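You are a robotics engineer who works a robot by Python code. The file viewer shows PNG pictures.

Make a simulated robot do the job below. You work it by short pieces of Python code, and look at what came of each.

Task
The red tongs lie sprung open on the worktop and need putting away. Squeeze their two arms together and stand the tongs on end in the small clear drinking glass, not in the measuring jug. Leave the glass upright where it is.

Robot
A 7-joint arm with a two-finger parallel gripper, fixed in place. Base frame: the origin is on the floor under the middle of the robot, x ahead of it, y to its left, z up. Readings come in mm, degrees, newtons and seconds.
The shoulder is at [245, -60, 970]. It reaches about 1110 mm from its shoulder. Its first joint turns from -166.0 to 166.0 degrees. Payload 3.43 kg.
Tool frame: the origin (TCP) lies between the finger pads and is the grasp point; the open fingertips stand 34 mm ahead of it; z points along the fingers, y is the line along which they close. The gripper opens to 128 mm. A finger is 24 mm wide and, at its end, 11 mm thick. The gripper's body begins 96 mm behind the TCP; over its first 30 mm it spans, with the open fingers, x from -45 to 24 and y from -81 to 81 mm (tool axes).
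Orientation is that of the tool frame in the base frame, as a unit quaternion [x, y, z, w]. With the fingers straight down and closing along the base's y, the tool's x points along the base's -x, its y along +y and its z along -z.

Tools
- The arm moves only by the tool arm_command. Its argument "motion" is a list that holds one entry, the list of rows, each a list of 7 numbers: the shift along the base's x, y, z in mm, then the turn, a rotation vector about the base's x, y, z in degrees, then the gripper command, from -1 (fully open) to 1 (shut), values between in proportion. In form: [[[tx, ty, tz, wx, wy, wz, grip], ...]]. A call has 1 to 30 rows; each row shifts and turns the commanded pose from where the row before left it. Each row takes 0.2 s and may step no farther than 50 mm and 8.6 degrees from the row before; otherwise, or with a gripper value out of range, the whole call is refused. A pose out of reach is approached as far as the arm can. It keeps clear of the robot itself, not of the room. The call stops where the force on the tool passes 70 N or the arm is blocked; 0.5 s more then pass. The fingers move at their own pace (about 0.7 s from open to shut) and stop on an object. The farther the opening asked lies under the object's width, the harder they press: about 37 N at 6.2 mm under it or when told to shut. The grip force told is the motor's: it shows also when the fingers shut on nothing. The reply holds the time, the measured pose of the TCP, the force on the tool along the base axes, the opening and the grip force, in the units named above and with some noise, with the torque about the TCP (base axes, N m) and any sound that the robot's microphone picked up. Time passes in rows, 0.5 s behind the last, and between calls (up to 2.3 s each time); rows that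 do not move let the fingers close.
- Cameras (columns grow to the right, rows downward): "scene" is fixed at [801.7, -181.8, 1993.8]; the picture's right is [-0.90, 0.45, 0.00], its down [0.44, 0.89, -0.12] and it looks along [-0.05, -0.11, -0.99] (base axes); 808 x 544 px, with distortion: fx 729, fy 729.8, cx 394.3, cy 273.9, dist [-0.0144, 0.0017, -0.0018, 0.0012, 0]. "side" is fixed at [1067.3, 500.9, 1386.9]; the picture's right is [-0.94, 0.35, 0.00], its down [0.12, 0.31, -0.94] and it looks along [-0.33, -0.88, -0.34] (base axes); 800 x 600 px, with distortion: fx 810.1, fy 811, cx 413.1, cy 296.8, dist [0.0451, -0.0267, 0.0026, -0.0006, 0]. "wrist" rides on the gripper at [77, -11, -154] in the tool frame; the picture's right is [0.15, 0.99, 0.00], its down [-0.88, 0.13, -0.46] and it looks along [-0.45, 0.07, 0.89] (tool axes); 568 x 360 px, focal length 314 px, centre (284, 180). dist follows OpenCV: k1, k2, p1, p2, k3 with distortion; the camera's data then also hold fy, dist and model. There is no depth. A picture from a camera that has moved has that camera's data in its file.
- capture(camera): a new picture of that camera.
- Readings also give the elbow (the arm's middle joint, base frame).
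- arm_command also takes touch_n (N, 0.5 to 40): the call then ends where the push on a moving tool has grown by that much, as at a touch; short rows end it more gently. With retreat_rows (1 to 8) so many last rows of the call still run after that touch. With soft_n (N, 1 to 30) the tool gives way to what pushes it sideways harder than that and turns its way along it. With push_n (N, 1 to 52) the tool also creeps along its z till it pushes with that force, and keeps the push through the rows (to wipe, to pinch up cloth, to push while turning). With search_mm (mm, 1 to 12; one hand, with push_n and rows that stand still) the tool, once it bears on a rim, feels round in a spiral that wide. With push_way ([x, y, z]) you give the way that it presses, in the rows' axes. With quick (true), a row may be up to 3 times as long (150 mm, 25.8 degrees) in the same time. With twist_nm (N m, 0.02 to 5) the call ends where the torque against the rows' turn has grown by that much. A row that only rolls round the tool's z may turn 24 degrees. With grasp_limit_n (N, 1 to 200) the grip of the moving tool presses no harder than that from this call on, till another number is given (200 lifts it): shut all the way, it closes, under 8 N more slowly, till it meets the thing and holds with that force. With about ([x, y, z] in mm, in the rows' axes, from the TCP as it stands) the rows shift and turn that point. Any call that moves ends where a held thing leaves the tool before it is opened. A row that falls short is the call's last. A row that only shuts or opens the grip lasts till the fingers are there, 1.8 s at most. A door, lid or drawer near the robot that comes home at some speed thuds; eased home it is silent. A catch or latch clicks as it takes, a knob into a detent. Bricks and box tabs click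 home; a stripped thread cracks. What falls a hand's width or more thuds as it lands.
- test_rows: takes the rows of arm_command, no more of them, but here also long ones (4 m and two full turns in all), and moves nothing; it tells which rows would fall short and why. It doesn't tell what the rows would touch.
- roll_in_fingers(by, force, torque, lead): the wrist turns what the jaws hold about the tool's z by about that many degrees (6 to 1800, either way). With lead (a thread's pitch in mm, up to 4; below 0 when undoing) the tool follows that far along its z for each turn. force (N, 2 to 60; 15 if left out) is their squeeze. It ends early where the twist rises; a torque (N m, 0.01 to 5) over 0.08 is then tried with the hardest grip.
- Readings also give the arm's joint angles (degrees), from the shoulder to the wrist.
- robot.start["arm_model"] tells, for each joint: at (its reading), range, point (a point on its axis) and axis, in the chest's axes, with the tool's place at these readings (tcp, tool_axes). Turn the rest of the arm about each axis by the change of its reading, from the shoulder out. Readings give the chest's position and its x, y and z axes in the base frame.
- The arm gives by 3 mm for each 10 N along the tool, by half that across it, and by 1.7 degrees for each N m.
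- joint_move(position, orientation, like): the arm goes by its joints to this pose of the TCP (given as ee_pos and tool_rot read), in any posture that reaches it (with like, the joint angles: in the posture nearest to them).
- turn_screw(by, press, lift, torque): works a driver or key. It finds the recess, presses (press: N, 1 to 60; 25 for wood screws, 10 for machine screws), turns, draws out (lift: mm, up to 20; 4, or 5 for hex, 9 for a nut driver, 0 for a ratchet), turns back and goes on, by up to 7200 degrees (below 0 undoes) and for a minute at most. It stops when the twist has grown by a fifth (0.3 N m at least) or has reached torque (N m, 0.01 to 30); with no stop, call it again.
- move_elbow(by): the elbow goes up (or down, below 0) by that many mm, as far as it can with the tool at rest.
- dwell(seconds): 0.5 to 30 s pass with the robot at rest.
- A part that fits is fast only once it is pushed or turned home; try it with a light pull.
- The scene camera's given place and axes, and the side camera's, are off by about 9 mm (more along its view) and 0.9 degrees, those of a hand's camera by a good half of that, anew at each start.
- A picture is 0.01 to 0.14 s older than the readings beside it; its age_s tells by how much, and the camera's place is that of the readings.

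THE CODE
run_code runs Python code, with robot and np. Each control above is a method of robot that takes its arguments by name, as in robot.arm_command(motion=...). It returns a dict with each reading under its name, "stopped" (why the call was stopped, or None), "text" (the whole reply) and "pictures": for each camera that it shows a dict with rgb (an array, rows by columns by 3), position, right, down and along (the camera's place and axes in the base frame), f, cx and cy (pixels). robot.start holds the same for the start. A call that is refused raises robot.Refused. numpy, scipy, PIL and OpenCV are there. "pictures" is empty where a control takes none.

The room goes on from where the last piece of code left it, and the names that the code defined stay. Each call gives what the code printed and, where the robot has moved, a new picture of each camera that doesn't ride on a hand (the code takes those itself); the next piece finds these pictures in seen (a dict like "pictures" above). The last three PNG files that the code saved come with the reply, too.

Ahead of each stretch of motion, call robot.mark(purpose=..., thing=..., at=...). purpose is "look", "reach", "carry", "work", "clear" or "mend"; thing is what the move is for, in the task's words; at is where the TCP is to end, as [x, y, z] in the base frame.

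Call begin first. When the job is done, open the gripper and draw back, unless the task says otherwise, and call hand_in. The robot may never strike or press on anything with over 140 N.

Request:
begin()

```text
The code runs in /workdir/runs/start0.
clock: 0.0
ee_pos: [400.7, -350.1, 1218.1]
tool_rot: [0.0, 1.0, 0.0, 0.0]
ft_force: [0.0, -0.4, 0.3]
wrist_torque: [-0.03, 0.05, 0.02]
finger_gap: 127.8
grip_force: 0.1
joint angles: [61.3, -15.6, -2.2, 103.7, 2.7, 91.5, -66.1]
elbow: [203.0, 9.9, 1419.9]
chest position: [258.9, -0.8, 966.2]
chest axes: [[0.9999, -0.0003, -0.0136], [0.0003, 1.0, 0.0], [0.0136, 0.0, 0.9999]]
at 0 s; pictures: scene, side
```

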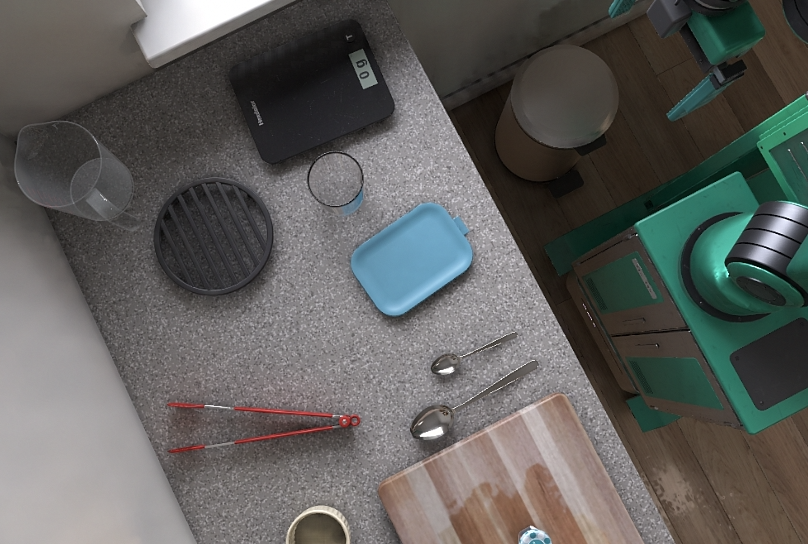

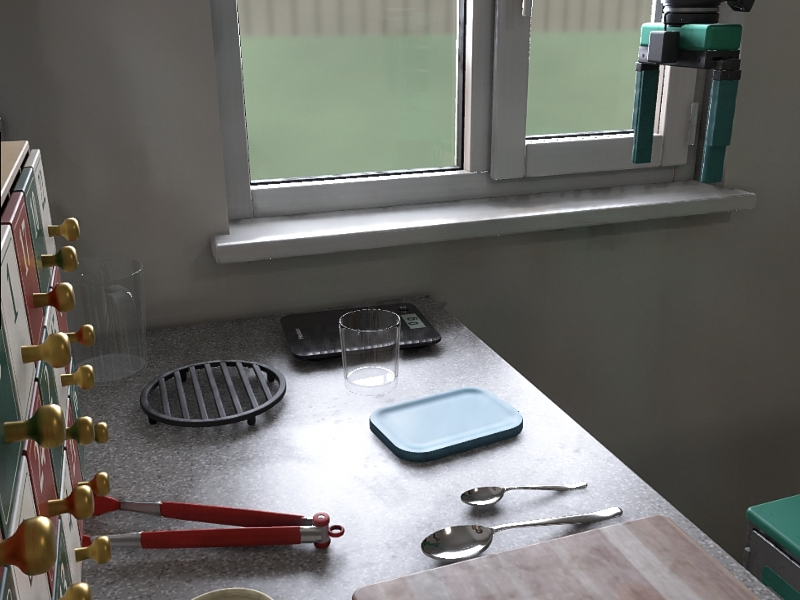

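```python
from PIL import Image
import cv2
st=robot.start
print(st.keys())
print(st['arm_model'])
for k,v in st['pictures'].items():
    print(k,{a:b for a,b in v.items() if a!='rgb'})
w=robot.capture(camera='wrist')
print(w['text'])
wp=w['pictures']['wrist']
print({a:b for a,b in wp.items() if a!='rgb'})
def crop(p,box,s,name):
    im=Image.fromarray(p['rgb']).crop(box)
    im=im.resize((im.width*s,im.height*s),Image.BICUBIC); im.save(name)
crop(st['pictures']['scene'],(150,370,380,480),6,'a.png')
crop(st['pictures']['side'],(60,470,370,580),5,'b.png')
crop(wp,(0,0,568,360),2,'c.png')
```

```text
dict_keys(['stopped', 'text', 'clock', 'ee_pos', 'tool_rot', 'ft_force', 'wrist_torque', 'finger_gap', 'grip_force', 'joint angles', 'elbow', 'chest position', 'chest axes', 'pictures', 'arm_model'])
{'at': [61.29, -15.56, -2.16, 103.67, 2.71, 91.54, -66.09], 'range': [[-164.0, 164.0], [-84.0, 118.0], [-147.0, 147.0], [2.0, 147.0], [-84.0, 84.0], [-115.0, 115.0], [-172.0, 172.0]], 'point': [[-11.2, -60.0, -146.5], [-13.3, -60.0, 3.5], [-32.7, -27.8, 134.9], [-60.3, 11.5, 453.1], [80.3, -271.6, 506.8], [115.2, -350.4, 510.0], [117.0, -350.4, 440.1]], 'axis': [[0.0136, 0.0, -0.9999], [0.877, 0.4803, 0.012], [-0.142, 0.2353, 0.9615], [0.8937, 0.4482, 0.0223], [0.0373, -0.0248, -0.999], [0.9138, 0.4054, 0.0241], [0.0265, -0.0003, -0.9996]], 'slides': [False, False, False, False, False, False, False], 'tcp': [121.8, -350.4, 259.1], 'tool_axes': [[-0.9996, 0.0, -0.0265], [0.0, 1.0, -0.0003], [0.0265, -0.0003, -0.9996]]}
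scene {'position': array([ 801.7, -181.8, 1993.8]), 'right': array([-0.8953,  0.4455,  0.    ]), 'down': array([ 0.4423,  0.8888, -0.1202]), 'along': array([-0.0535, -0.1076, -0.9928]), 'f': 729.0, 'cx': 394.3, 'cy': 273.9, 'fy': 729.8, 'dist': array([-0.0144,  0.0017, -0.0018,  0.0012,  0.    ]), 'model': 'radial', 'age_s': 0.076}
wrist {'position': array([ 321.8, -363.5, 1372.8]), 'right': array([-1.454e-01,  9.894e-01, -7.000e-04]), 'down': array([0.8818, 0.1299, 0.4534]), 'along': array([ 0.4486,  0.0653, -0.8913]), 'f': 313.7, 'cx': 284.0, 'cy': 180.0, 'age_s': 0.09}
side {'position': array([1067.3,  500.9, 1386.9]), 'right': array([-0.9371,  0.3491,  0.    ]), 'down': array([ 0.1172,  0.3146, -0.942 ]), 'along': array([-0.3288, -0.8827, -0.3357]), 'f': 810.1, 'cx': 413.1, 'cy': 296.8, 'fy': 811.0, 'dist': array([ 0.0451, -0.0267,  0.0026, -0.0006,  0.    ]), 'model': 'radial', 'age_s': 0.072}
taken
{'position': array([ 321.8, -363.5, 1372.8]), 'right': array([-1.454e-01,  9.894e-01, -7.000e-04]), 'down': array([0.8818, 0.1299, 0.4534]), 'along': array([ 0.4486,  0.0653, -0.8913]), 'f': 313.7, 'cx': 284.0, 'cy': 180.0, 'age_s': 0.09}
at 0 s; pictures: a.png, b.png, c.png
```

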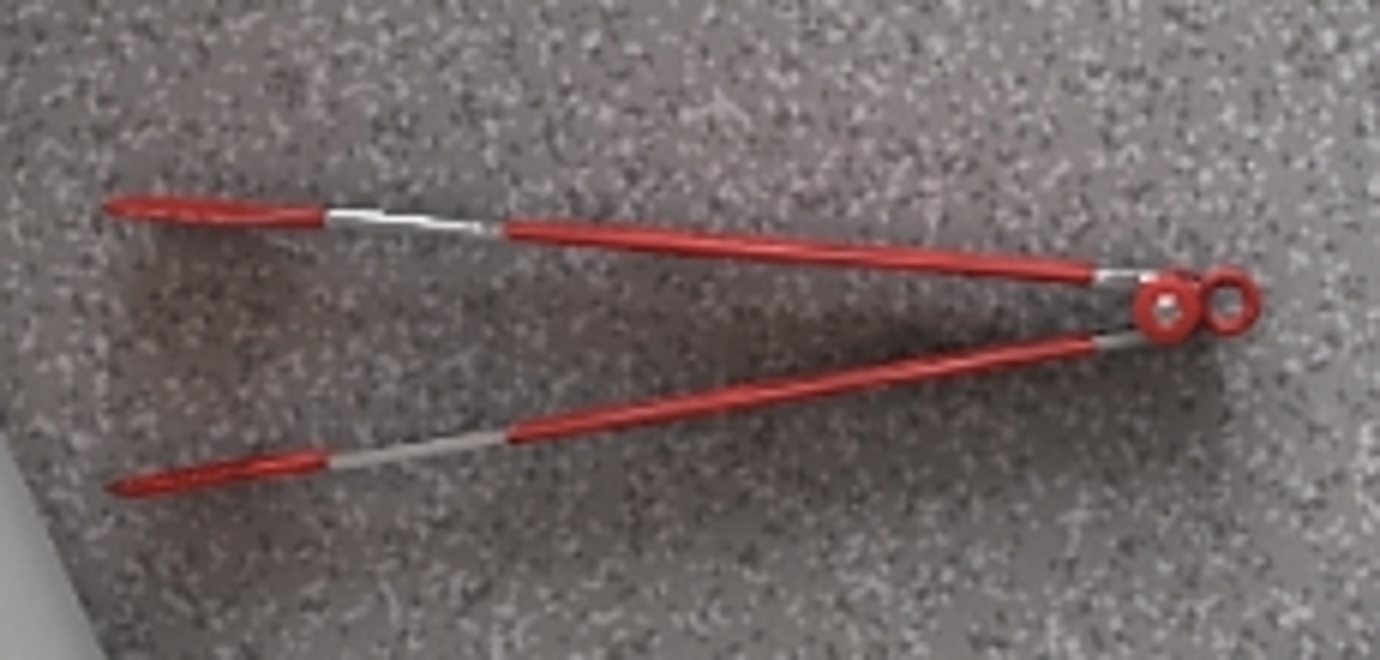

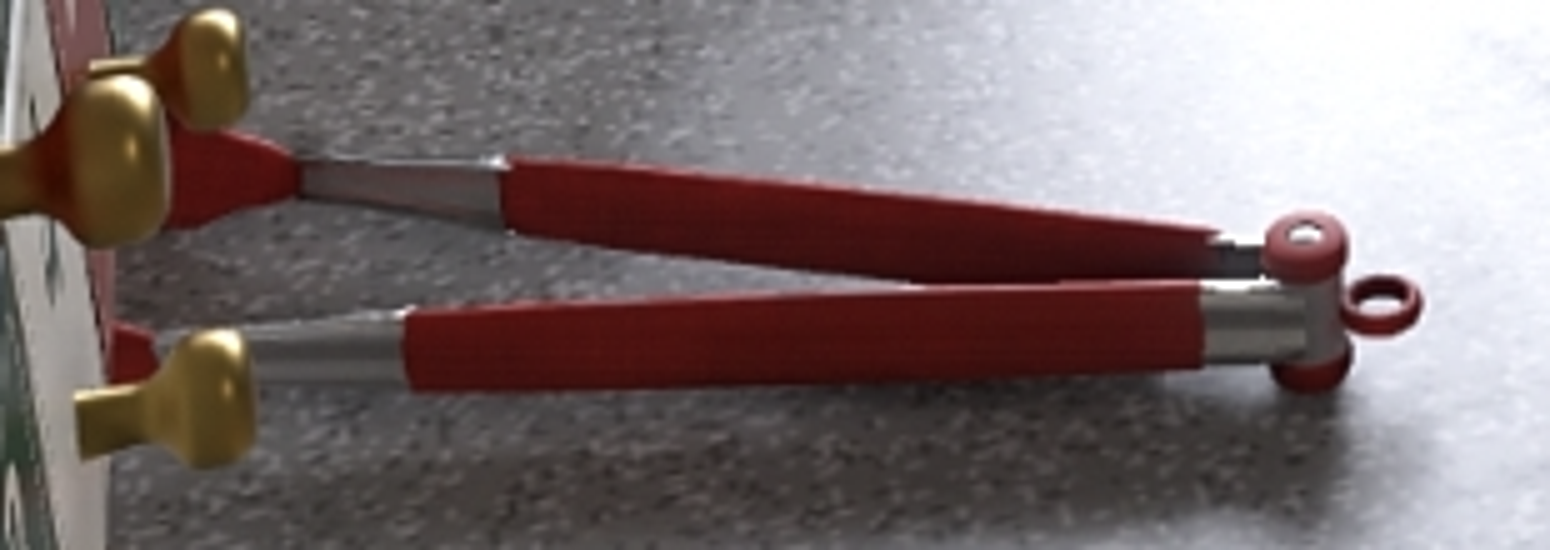

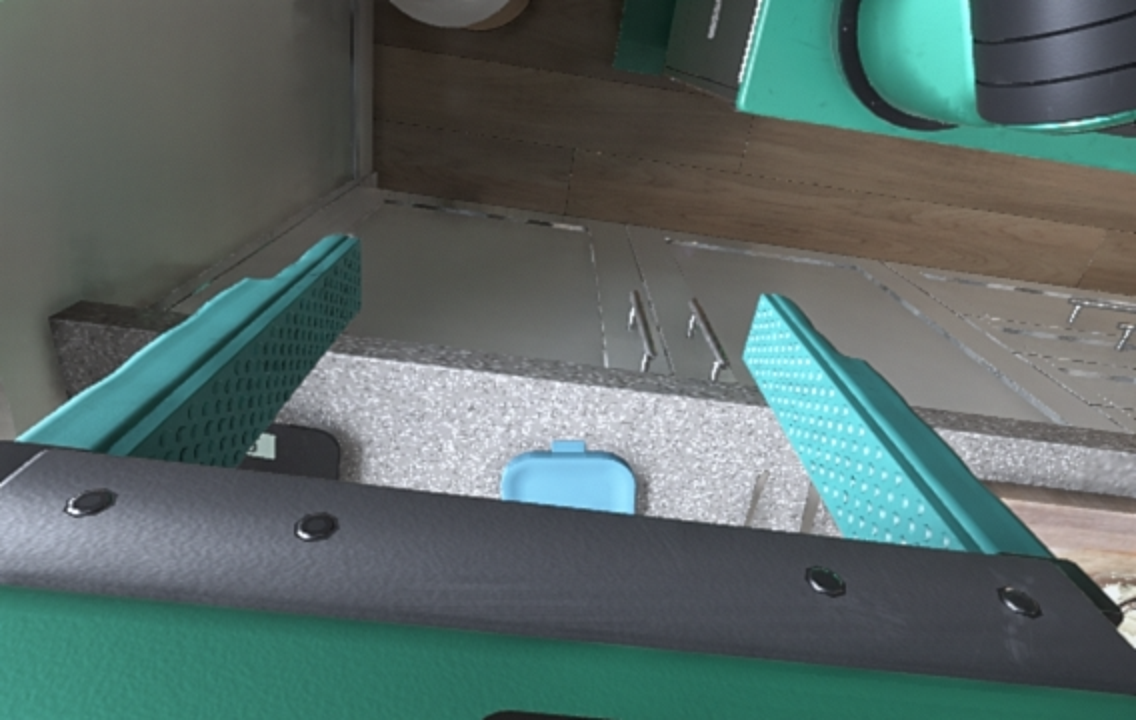

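```python
S=st['pictures']['scene']; D=st['pictures']['side']
def ray(p,uv):
    K=np.array([[p['f'],0,p['cx']],[0,p.get('fy',p['f']),p['cy']],[0,0,1]])
    d=p.get('dist',np.zeros(5))
    n=cv2.undistortPoints(np.array([[uv]],float),K,np.array(d,float))[0,0]
    r=n[0]*np.array(p['right'])+n[1]*np.array(p['down'])+np.array(p['along'])
    return np.array(p['position'],float),r/np.linalg.norm(r)
def proj(p,X):
    K=np.array([[p['f'],0,p['cx']],[0,p.get('fy',p['f']),p['cy']],[0,0,1]])
    d=np.array(p.get('dist',np.zeros(5)),float)
    Rm=np.array([p['right'],p['down'],p['along']])
    X=np.atleast_2d(X)
    Y=(X-p['position'])@Rm.T
    return cv2.projectPoints(Y.astype(float),np.zeros(3),np.zeros(3),K,d)[0][:,0]
def onz(p,uv,z):
    o,r=ray(p,uv); return o+r*(z-o[2])/r[2]
def tri(*prs):
    A=np.zeros((3,3));b=np.zeros(3);rs=[]
    for p,uv in prs:
        o,r=ray(p,uv);M=np.eye(3)-np.outer(r,r);A+=M;b+=M@o;rs.append((o,M))
    X=np.linalg.solve(A,b)
    return X.round(1),[round(np.linalg.norm(M@(X-o)),1) for o,M in rs]
np.set_printoptions(suppress=True,precision=3)
sc=lambda x,y:(150+x/6-.5,370+y/6-.5)
sd=lambda x,y:(60+x/5-.5,470+y/5-.5)
print('pin',tri((S,sc(1166,309)),(D,sd(1303,232))))
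print('ring',tri((S,sc(1229,302)),(D,sd(1383,303))))
print('far sleeve end',tri((S,sc(505,230)),(D,sd(505,158))))
print('near sleeve end',tri((S,sc(509,436)),(D,sd(410,312))))
print('far sleeve start',tri((S,sc(1094,276)),(D,sd(1220,233))))
print('near sleeve start',tri((S,sc(1094,345)),(D,sd(1200,284))))
print('far tip start',tri((S,sc(326,216)),(D,sd(300,160))))
print('spoon end',tri((S,(516,334)),(D,(587,485))))
print('spoon2 end',tri((S,(537,364)),(D,(621,511))))
crop(S,(290,130,390,230),9,'a.png')
crop(D,(320,295,420,405),9,'b.png')
crop(D,(0,100,400,600),2,'c.png')
```

```text
pin (array([ 912.4, -141.5,  933.3]), [np.float64(8.8), np.float64(8.8)])
ring (array([ 899.1, -135.6,  918.2]), [np.float64(8.6), np.float64(8.6)])
far sleeve end (array([1049.4, -228. ,  927.6]), [np.float64(10.4), np.float64(10.4)])
near sleeve end (array([1069.3, -183.3,  927.4]), [np.float64(10.4), np.float64(10.4)])
far sleeve start (array([ 925.2, -155.8,  926.8]), [np.float64(8.9), np.float64(8.9)])
near sleeve start (array([ 932.4, -141.1,  927. ]), [np.float64(9.0), np.float64(9.0)])
far tip start (array([1087.6, -250.2,  922.5]), [np.float64(9.8), np.float64(9.8)])
spoon end (array([ 624.6, -140.3,  904.1]), [np.float64(4.3), np.float64(4.3)])
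spoon2 end (array([617.5, -87.3, 904.2]), [np.float64(4.6), np.float64(4.6)])
at 0 s; pictures: a.png, b.png, c.png
```

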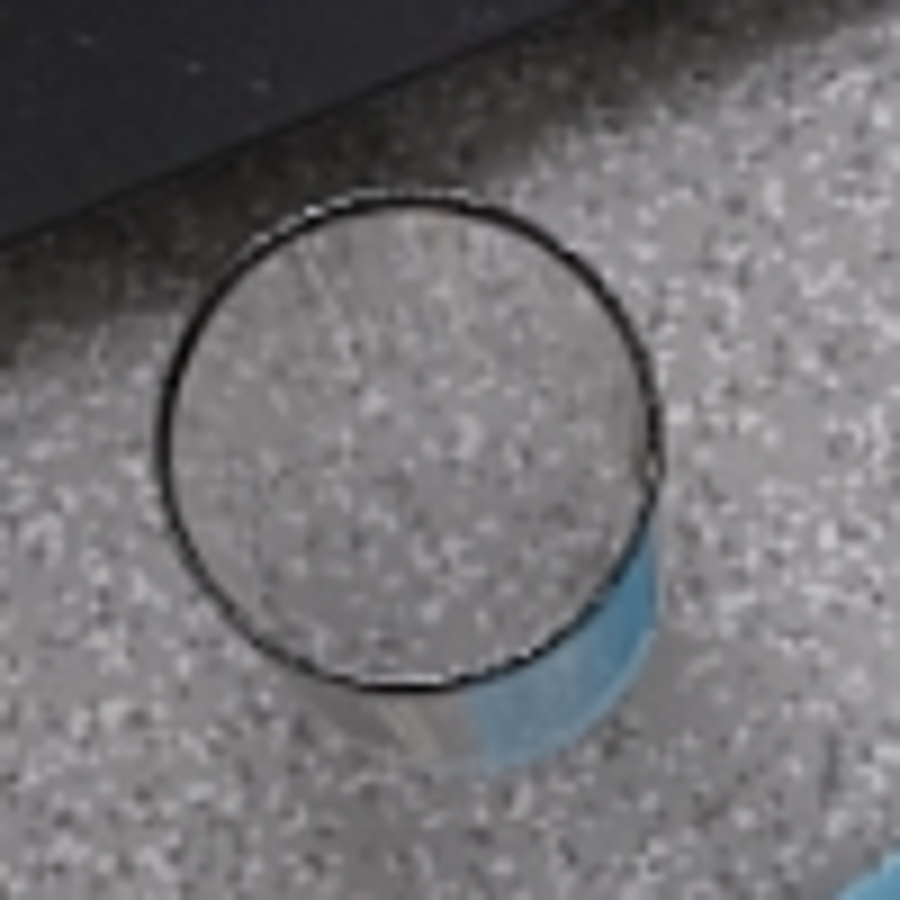

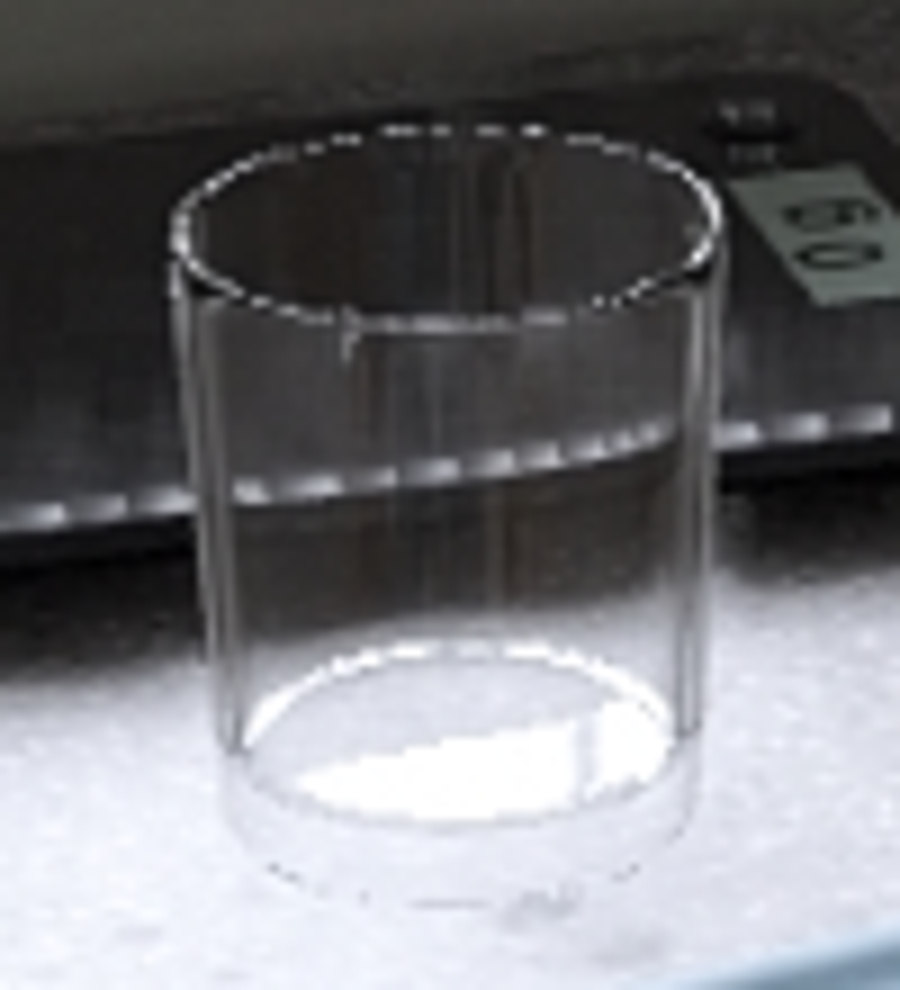

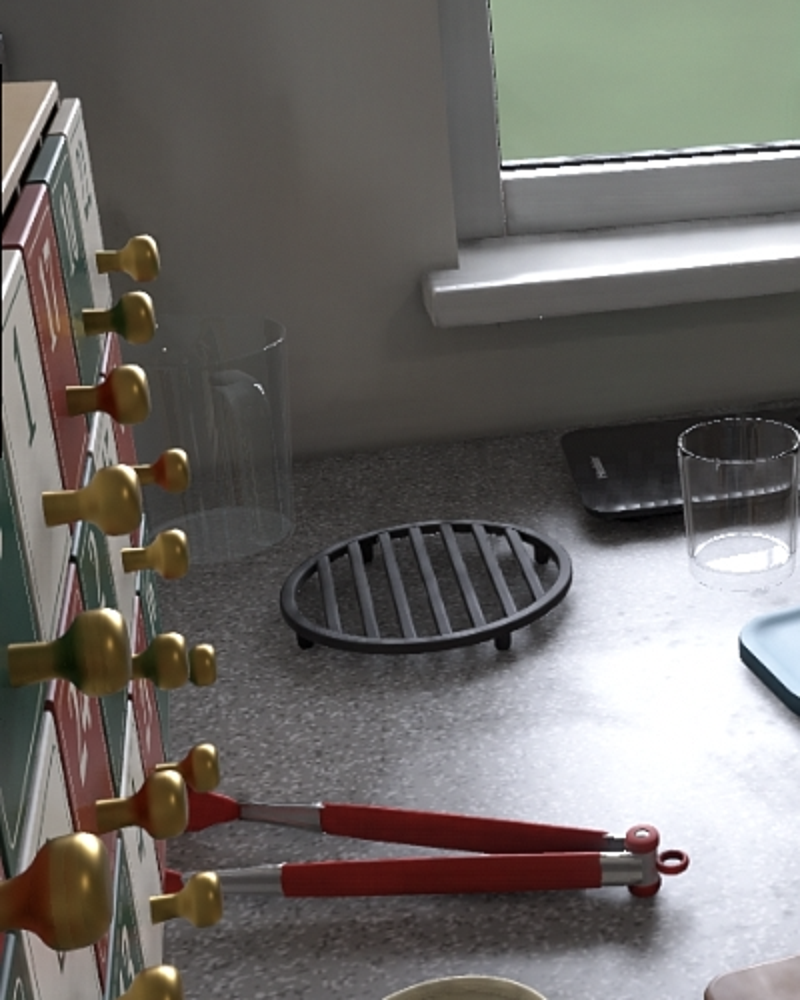

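```python
gs=lambda x,y:(290+x/9-.5,130+y/9-.5)
gd=lambda x,y:(320+x/9-.5,295+y/9-.5)
G,e=tri((S,gs(410,446)),(D,gd(448,227)));print(G,e)
print('dia',np.linalg.norm(onz(S,gs(158,446),G[2])-onz(S,gs(664,446),G[2])),np.linalg.norm(onz(D,gd(172,235),G[2])-onz(D,gd(724,222),G[2])))
Gd=onz(D,gd(448,227),G[2]);print(Gd)
for z in [895,900,905,910,915,920]:
    u=proj(D,[Gd[0],Gd[1],z])[0];print(z,(u+.5-[320,295])*9)
print('base dia',np.linalg.norm(onz(D,gd(222,790),901)-onz(D,gd(700,780),901)))
for n,uv in dict(tipfar=sc(103,209),tipnear=sc(107,489),pin=sc(1166,309),ringend=sc(1262,301),sfe=sc(505,230),sne=sc(509,436)).items():
    print(n,onz(S,uv,918 if n in('tipfar','tipnear','ringend') else 930))
print('wall',onz(S,(197,543),901),onz(S,(48,215),901),onz(S,(150,442),901))
print('front',onz(S,(660,543),901),onz(S,(390,5),901))
print('window wall',onz(S,(70,113),901),onz(S,(150,72),901))
print('sill',tri((S,(152,66)),(D,(216,243))))
print('ramekin',onz(S,(318,538),950), 'jug',onz(S,(58,165),1050))
print('finger',tri((S,(672,117)),(D,(711,182))))
print(proj(S,[[400.7,-350.1+69,1184],[400.7,-350.1-69,1184]]),proj(D,[[400.7,-350.1+69,1184],[400.7,-350.1-69,1184]]))
crop(S,(590,0,790,140),6,'a.png')
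crop(D,(610,0,780,200),5,'b.png')
```

```text
[ 768.9 -447.3 1001. ] [np.float64(6.3), np.float64(6.3)]
dia 78.40848851063213 80.43513585729052
[ 774.584 -449.926 1001.   ]
895 [460.045 883.886]
900 [459.49  853.808]
905 [458.932 823.643]
910 [458.371 793.391]
915 [457.809 763.051]
920 [457.244 732.624]
base dia 73.16316933217635
tipfar [1126.784 -274.762  918.   ]
tipnear [1153.625 -213.535  918.   ]
pin [ 904.149 -138.931  930.   ]
ringend [ 883.629 -129.819  918.   ]
sfe [1038.337 -226.251  930.   ]
sne [1058.079 -181.82   930.   ]
wall [1174.943  -75.599  901.   ] [1177.59  -617.411  901.   ] [1176.806 -237.23   901.   ]
front [573.203 223.642 901.   ] [ 558.568 -686.163  901.   ]
window wall [1083.156 -750.626  901.   ] [ 944.025 -755.317  901.   ]
sill (array([ 927.2, -682.3, 1057.4]), [np.float64(9.5), np.float64(9.5)])
ramekin [1004.569  -12.056  950.   ] jug [1087.614 -614.381 1050.   ]
finger (array([ 390.8, -288.1, 1186.5]), [np.float64(2.3), np.float64(2.3)])
[[668.655 126.913]
 [611.272  24.351]] [[705.901 186.218]
 [637.396 166.457]]
at 0 s; pictures: a.png, b.png
```

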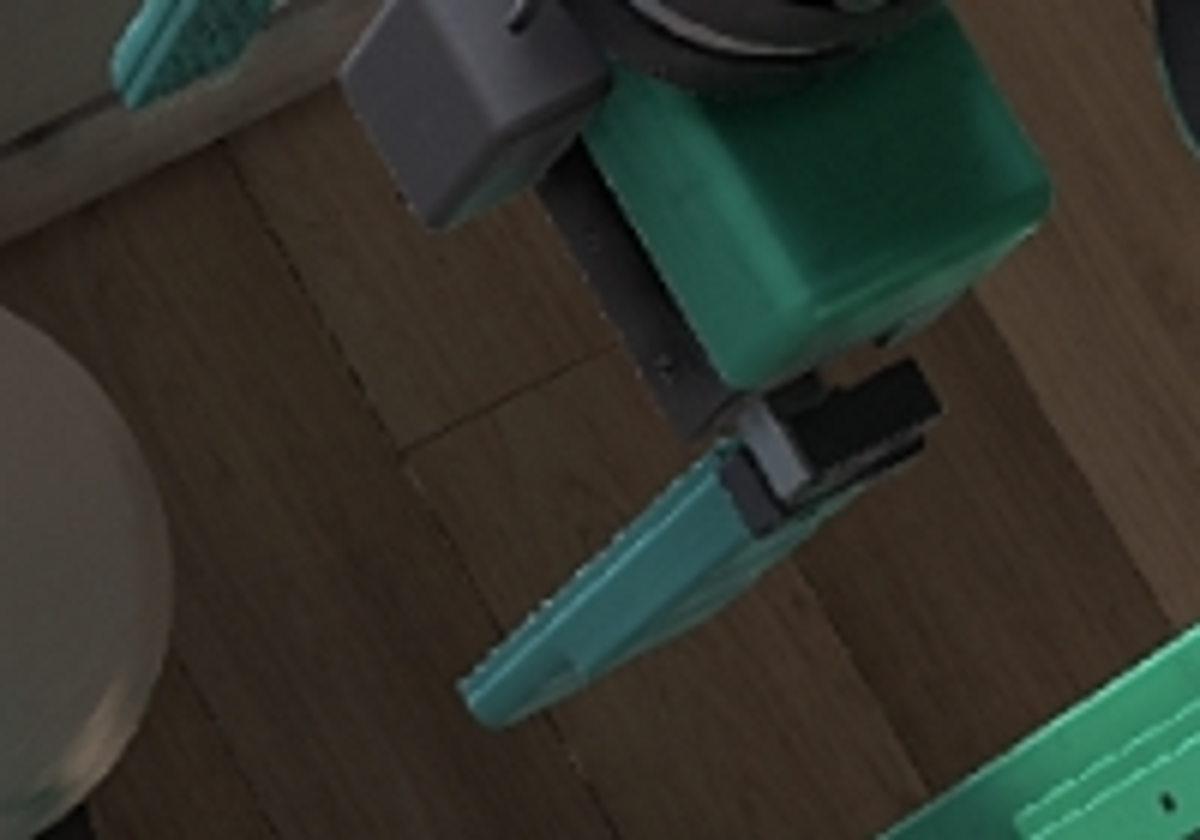

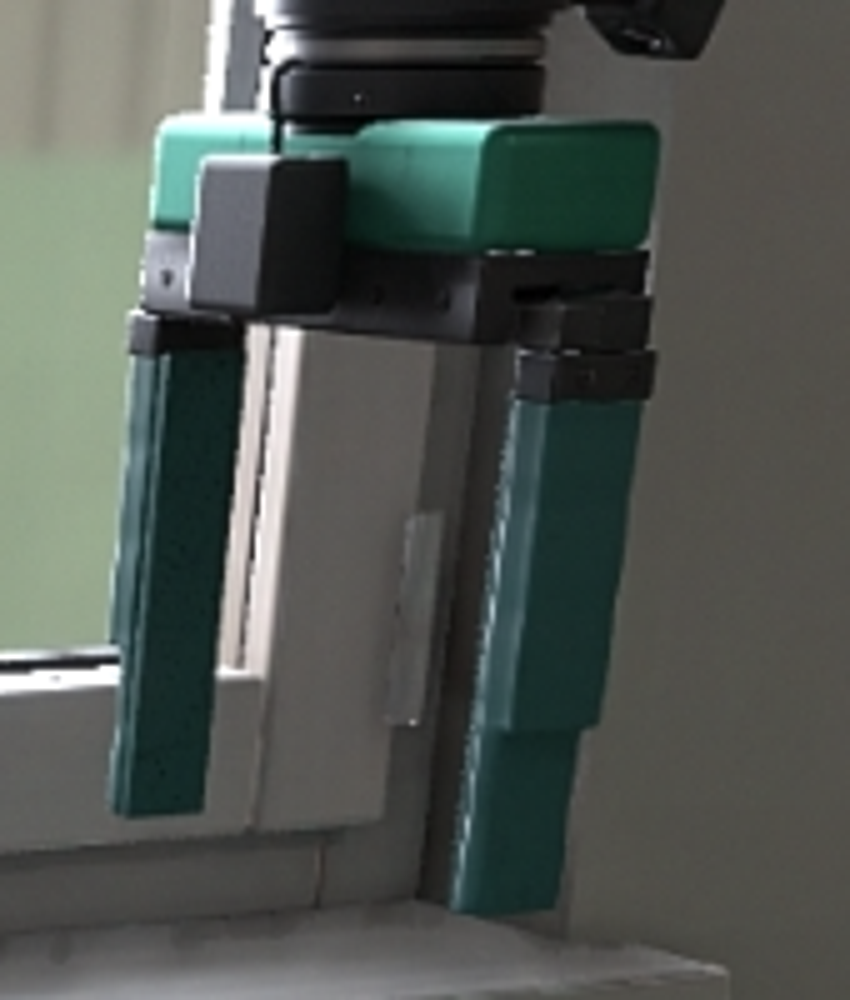

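```python
from scipy.spatial.transform import Rotation as Rot, Slerp
from scipy.optimize import least_squares
am=st['arm_model']; Cp=np.array(st['chest position']); Ca=np.array(st['chest axes']).T
def fk(q,pts=False):
    R=np.eye(3);t=np.zeros(3);P=[]
    for i in range(7):
        a=np.array(am['axis'][i]);p=np.array(am['point'][i])
        P.append(Cp+Ca@(R@p+t))
        Ri=Rot.from_rotvec(a/np.linalg.norm(a)*np.radians(q[i]-am['at'][i])).as_matrix()
        t=t+R@(p-Ri@p);R=R@Ri
    pos=Cp+Ca@(R@np.array(am['tcp'])+t);RR=Ca@R@np.array(am['tool_axes']).T
    return (pos,RR,np.array(P)) if pts else (pos,RR)
lo=np.array(am['range'])[:,0];hi=np.array(am['range'])[:,1]
def ik(pos,R,q0):
    def f(q):
        p,RR=fk(q);return np.r_[p-pos,300*Rot.from_matrix(RR@R.as_matrix().T).as_rotvec(),0.01*(q-q0),0.02*q[2]]
    s=least_squares(f,np.clip(q0,lo+.1,hi-.1),bounds=(lo,hi));return s.x,np.linalg.norm(s.fun[:6])
R0=Rot.from_quat([0,1,0,0])
def Rg(head,tilt): return Rot.from_euler('z',head,degrees=True)*Rot.from_euler('y',-tilt,degrees=True)*R0
print(fk(np.array(am['at'])))
print(Rg(-24,45).as_matrix())
qg,e=ik(np.array([985,-175,938.]),Rg(-24,45),np.array([10,30,0,90,0,10,0.]));print(qg,e)
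for yaw in [-180,-150,-120,-90,60,78,100,120,140,160,180]:
    Rf=Rg(-24+yaw,-45)
    q,e=ik(np.array([769,-447,1095.]),Rf,np.array([36,10,0,90,0,25,-np.sign(yaw)*120.]))
    print(yaw,'z',Rf.as_matrix()[:,2],q.round(0),round(e,1),'turn',round(np.degrees((Rf*Rg(-24,45).inv()).magnitude())))
def g_of(gap): return float(np.clip(1-2*gap/128,-1,1))
def ease(n,a=0.3):
    t=(np.arange(n)+.5)/n
    v=np.minimum(1,np.minimum(t,1-t)/a); v=np.sin(v*np.pi/2)
    return np.cumsum(v)/v.sum()
def bez(P,s):
    P=[np.array(p,float) for p in P]
    while len(P)>1: P=[(1-s)*a+s*b for a,b in zip(P[:-1],P[1:])]
    return P[0]
def mkrows(p0,r0,poses):
    rows=[]
    for p,r,g in poses:
        rows.append([*map(float,p-p0),*map(float,(r*r0.inv()).as_rotvec(degrees=True)),float(g)]);p0,r0=p,r
    A=np.array(rows);print('rows',len(rows),'max step',np.linalg.norm(A[:,:3],axis=1).max().round(1),np.linalg.norm(A[:,3:6],axis=1).max().round(1))
    return rows
p0=np.array(st['ee_pos']);r0=Rot.from_quat(st['tool_rot'])
pre=np.array([945,-157,1020.]);Rpre=Rg(-24,45)
sl=Slerp([0,1],Rot.concatenate([r0,Rpre]))
rows1=mkrows(p0,r0,[(bez([p0,[820,-150,1190],pre],s),sl(min(s,1)),g_of(128-48*s)) for s in ease(22)])
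print(robot.test_rows(motion=[rows1])['text'])
```

```text
(array([ 384.106, -351.237, 1223.618]), array([[-1.   ,  0.   ,  0.013],
       [ 0.   ,  1.   , -0.   ],
       [-0.013, -0.   , -1.   ]]))
[[-0.646  0.407  0.646]
 [ 0.288  0.914 -0.288]
 [-0.707  0.    -0.707]]
[  2.048  28.185   0.266 103.62   15.635   5.178  14.53 ] 0.0008741008322277236
-180 z [ 0.646 -0.288 -0.707] [ 43.   8.  -0. 109. -15.  19. 171.] 0.0 turn 180
-150 z [ 0.703  0.074 -0.707] [ 57.  17.   1.  99. -46.  30. 154.] 0.0 turn 159
-120 z [ 0.572  0.416 -0.707] [ 65.  33.   8.  76. -74.  48. 153.] 0.0 turn 139
-90 z [ 0.288  0.646 -0.707] [ 80.  53.  63.  63. -26.  91. 112.] 0.0 turn 120
60 z [-0.572 -0.416 -0.707] [ -5.  53. -64.  60.  11.  96. -96.] 0.0 turn 104
78 z [-0.416 -0.572 -0.707] [  -5.   48.  -45.   63.   66.   75. -149.] 0.0 turn 113
100 z [-0.171 -0.686 -0.707] [   9.   29.   -7.   80.   69.   44. -152.] 0.0 turn 126
120 z [ 0.074 -0.703 -0.707] [  14.   19.   -2.   96.   50.   33. -153.] 0.0 turn 139
140 z [ 0.31  -0.636 -0.707] [  22.   11.   -0.  105.   31.   24. -161.] 0.0 turn 152
160 z [ 0.509 -0.491 -0.707] [   3.    8.  -33.  110.    3.   19. -172.] 0.0 turn 166
180 z [ 0.646 -0.288 -0.707] [ -16.   36.  -96.  106.  -65.    8. -172.] 0.0 turn 180
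rows 22 max step 45.3 2.9
every row is in reach
at 0 s; pictures: scene, side
```

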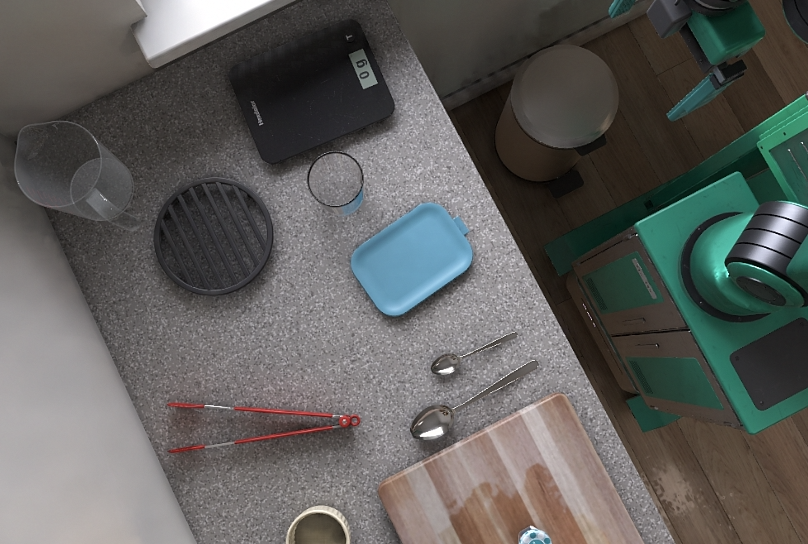

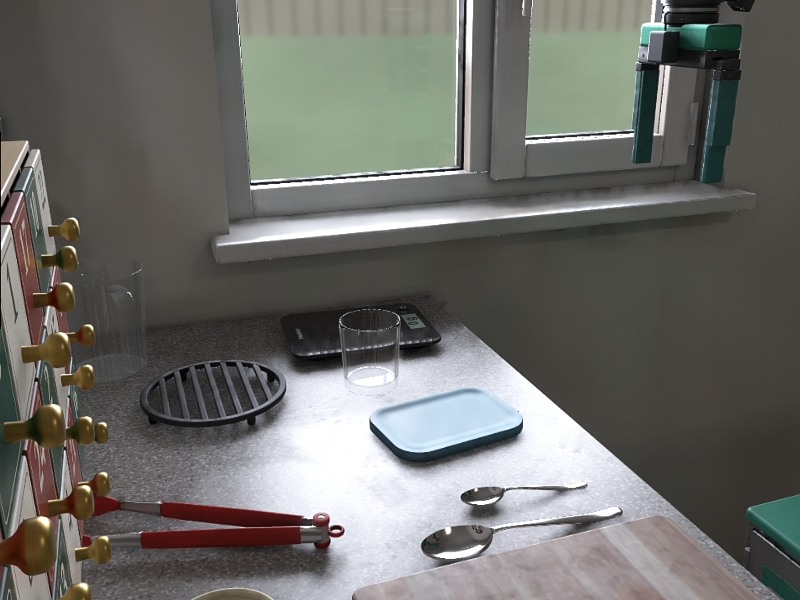

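```python
robot.mark(purpose='reach',thing='red tongs',at=[985,-175,938])
r=robot.arm_command(motion=[rows1]);print(r['text'])
r1=r
W1=robot.capture(camera='wrist')['pictures']['wrist']
S1=robot.capture(camera='scene')['pictures']['scene']
D1=robot.capture(camera='side')['pictures']['side']
crop(W1,(0,0,568,360),3,'c.png')
```

```text
clock: 5.6
ee_pos: [943.9, -157.5, 1022.0]
tool_rot: [0.194, 0.904, -0.082, 0.373]
ft_force: [-0.3, 0.2, -0.1]
wrist_torque: [0.0, -0.02, -0.01]
finger_gap: 81.2
grip_force: 0.1
joint angles: [-5.0, 15.9, -6.2, 107.9, 15.4, 12.9, 14.6]
elbow: [409.6, -53.2, 1399.2]
joints allow a turn about the tool's z of: [160.0, -190.0]
chest position: [258.6, -0.8, 966.2]
chest axes: [[0.9999, -0.0002, -0.0137], [0.0002, 1.0, 0.0], [0.0137, 0.0, 0.9999]]
at 6 s; pictures: scene, side, c.png
```

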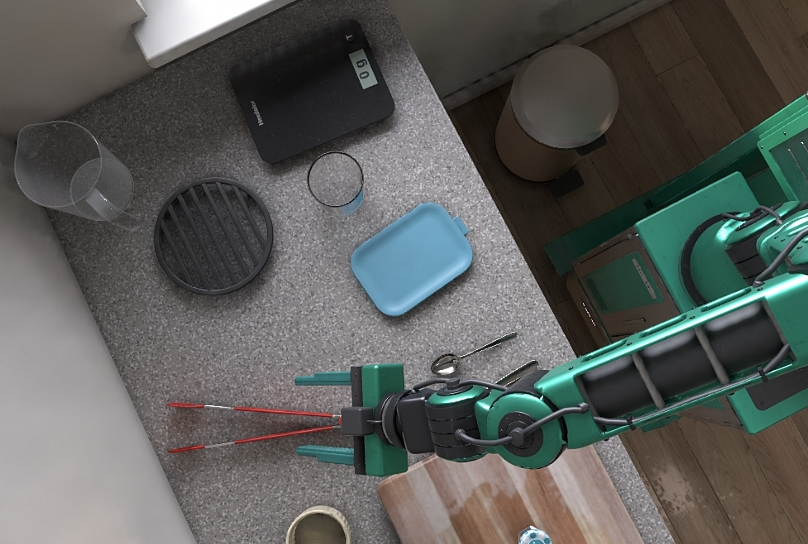

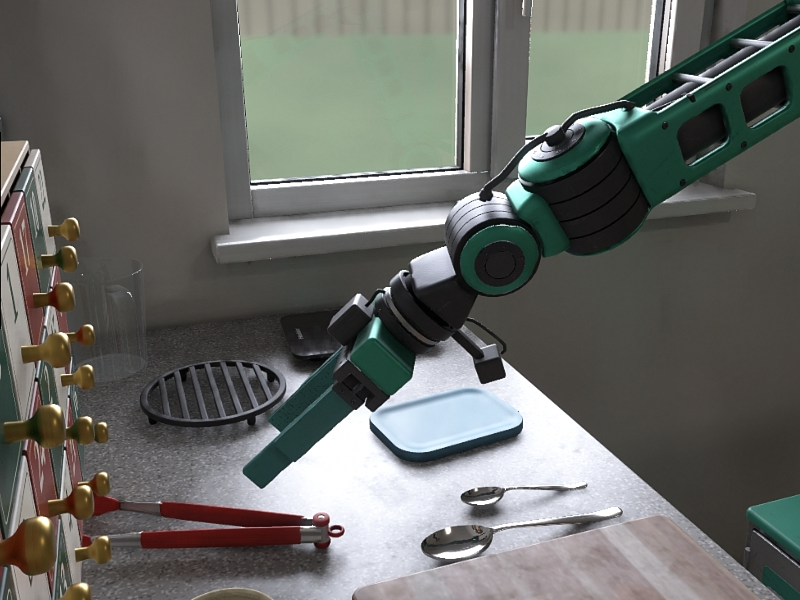

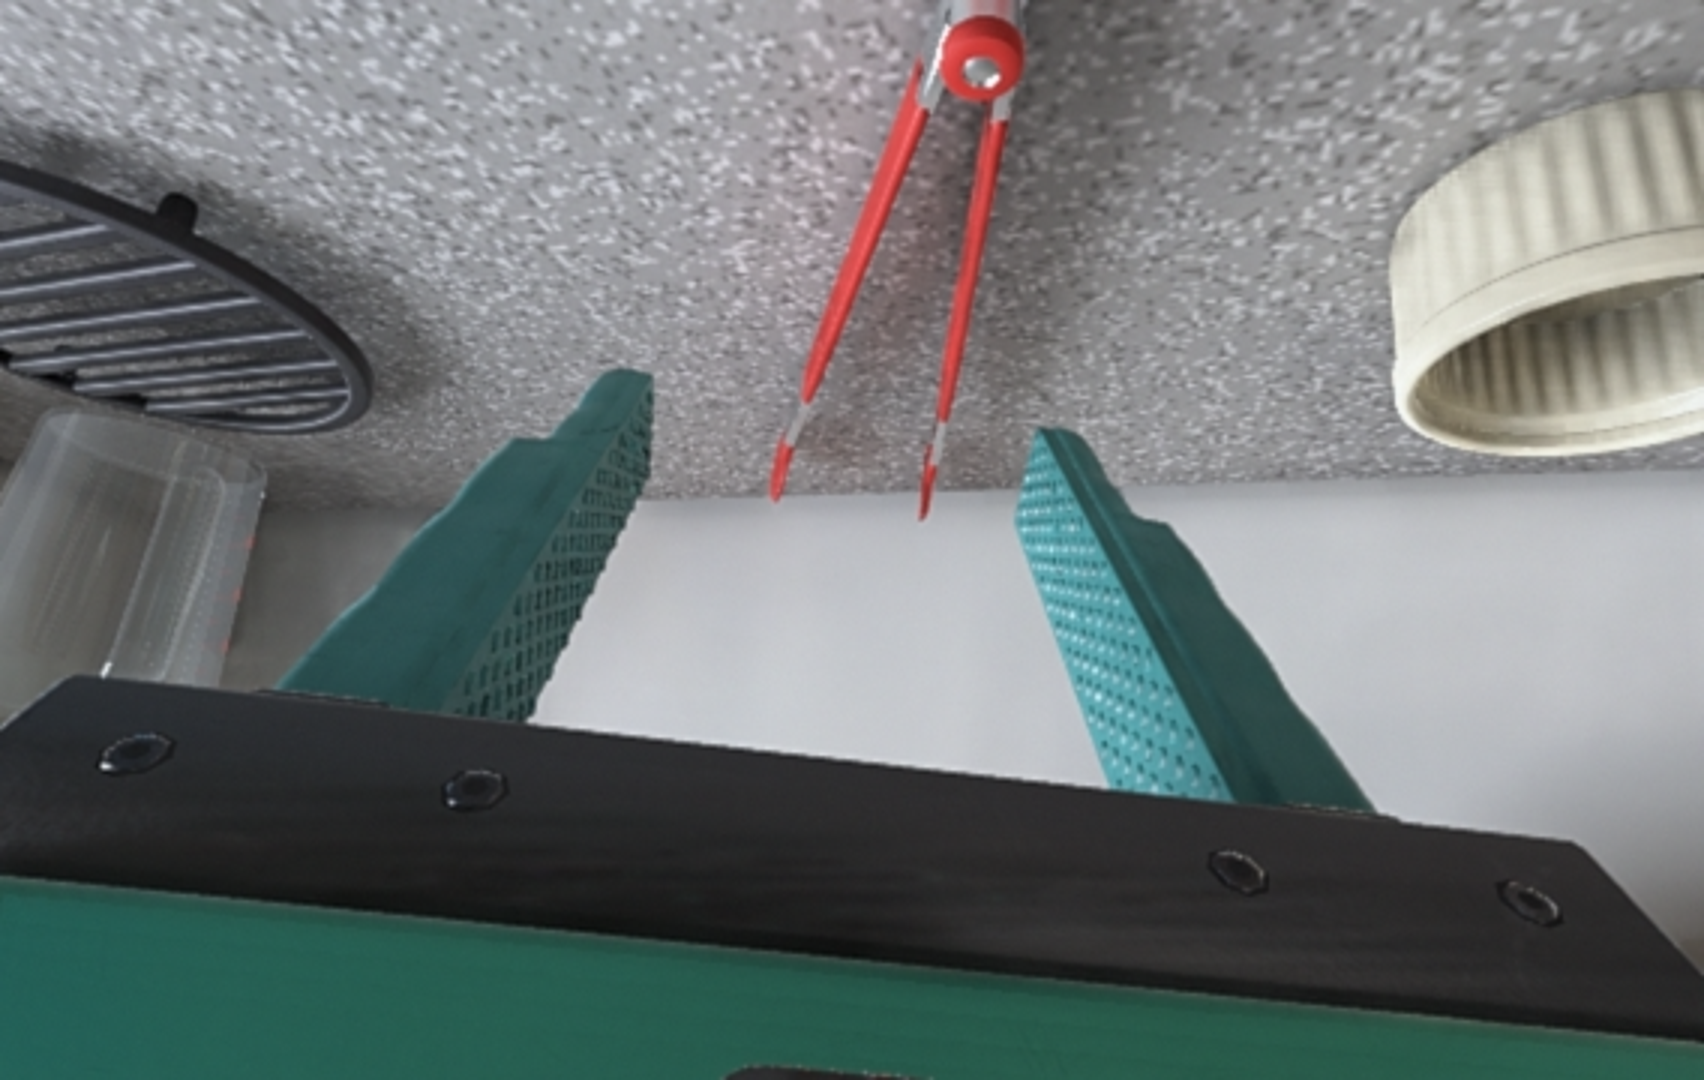

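```python
crop(S1,(280,360,380,475),9,'a.png')
crop(D1,(230,390,330,500),9,'b.png')
crop(W1,(185,105,385,185),8,'c.png')
```

```text
at 6 s; pictures: a.png, b.png, c.png
```

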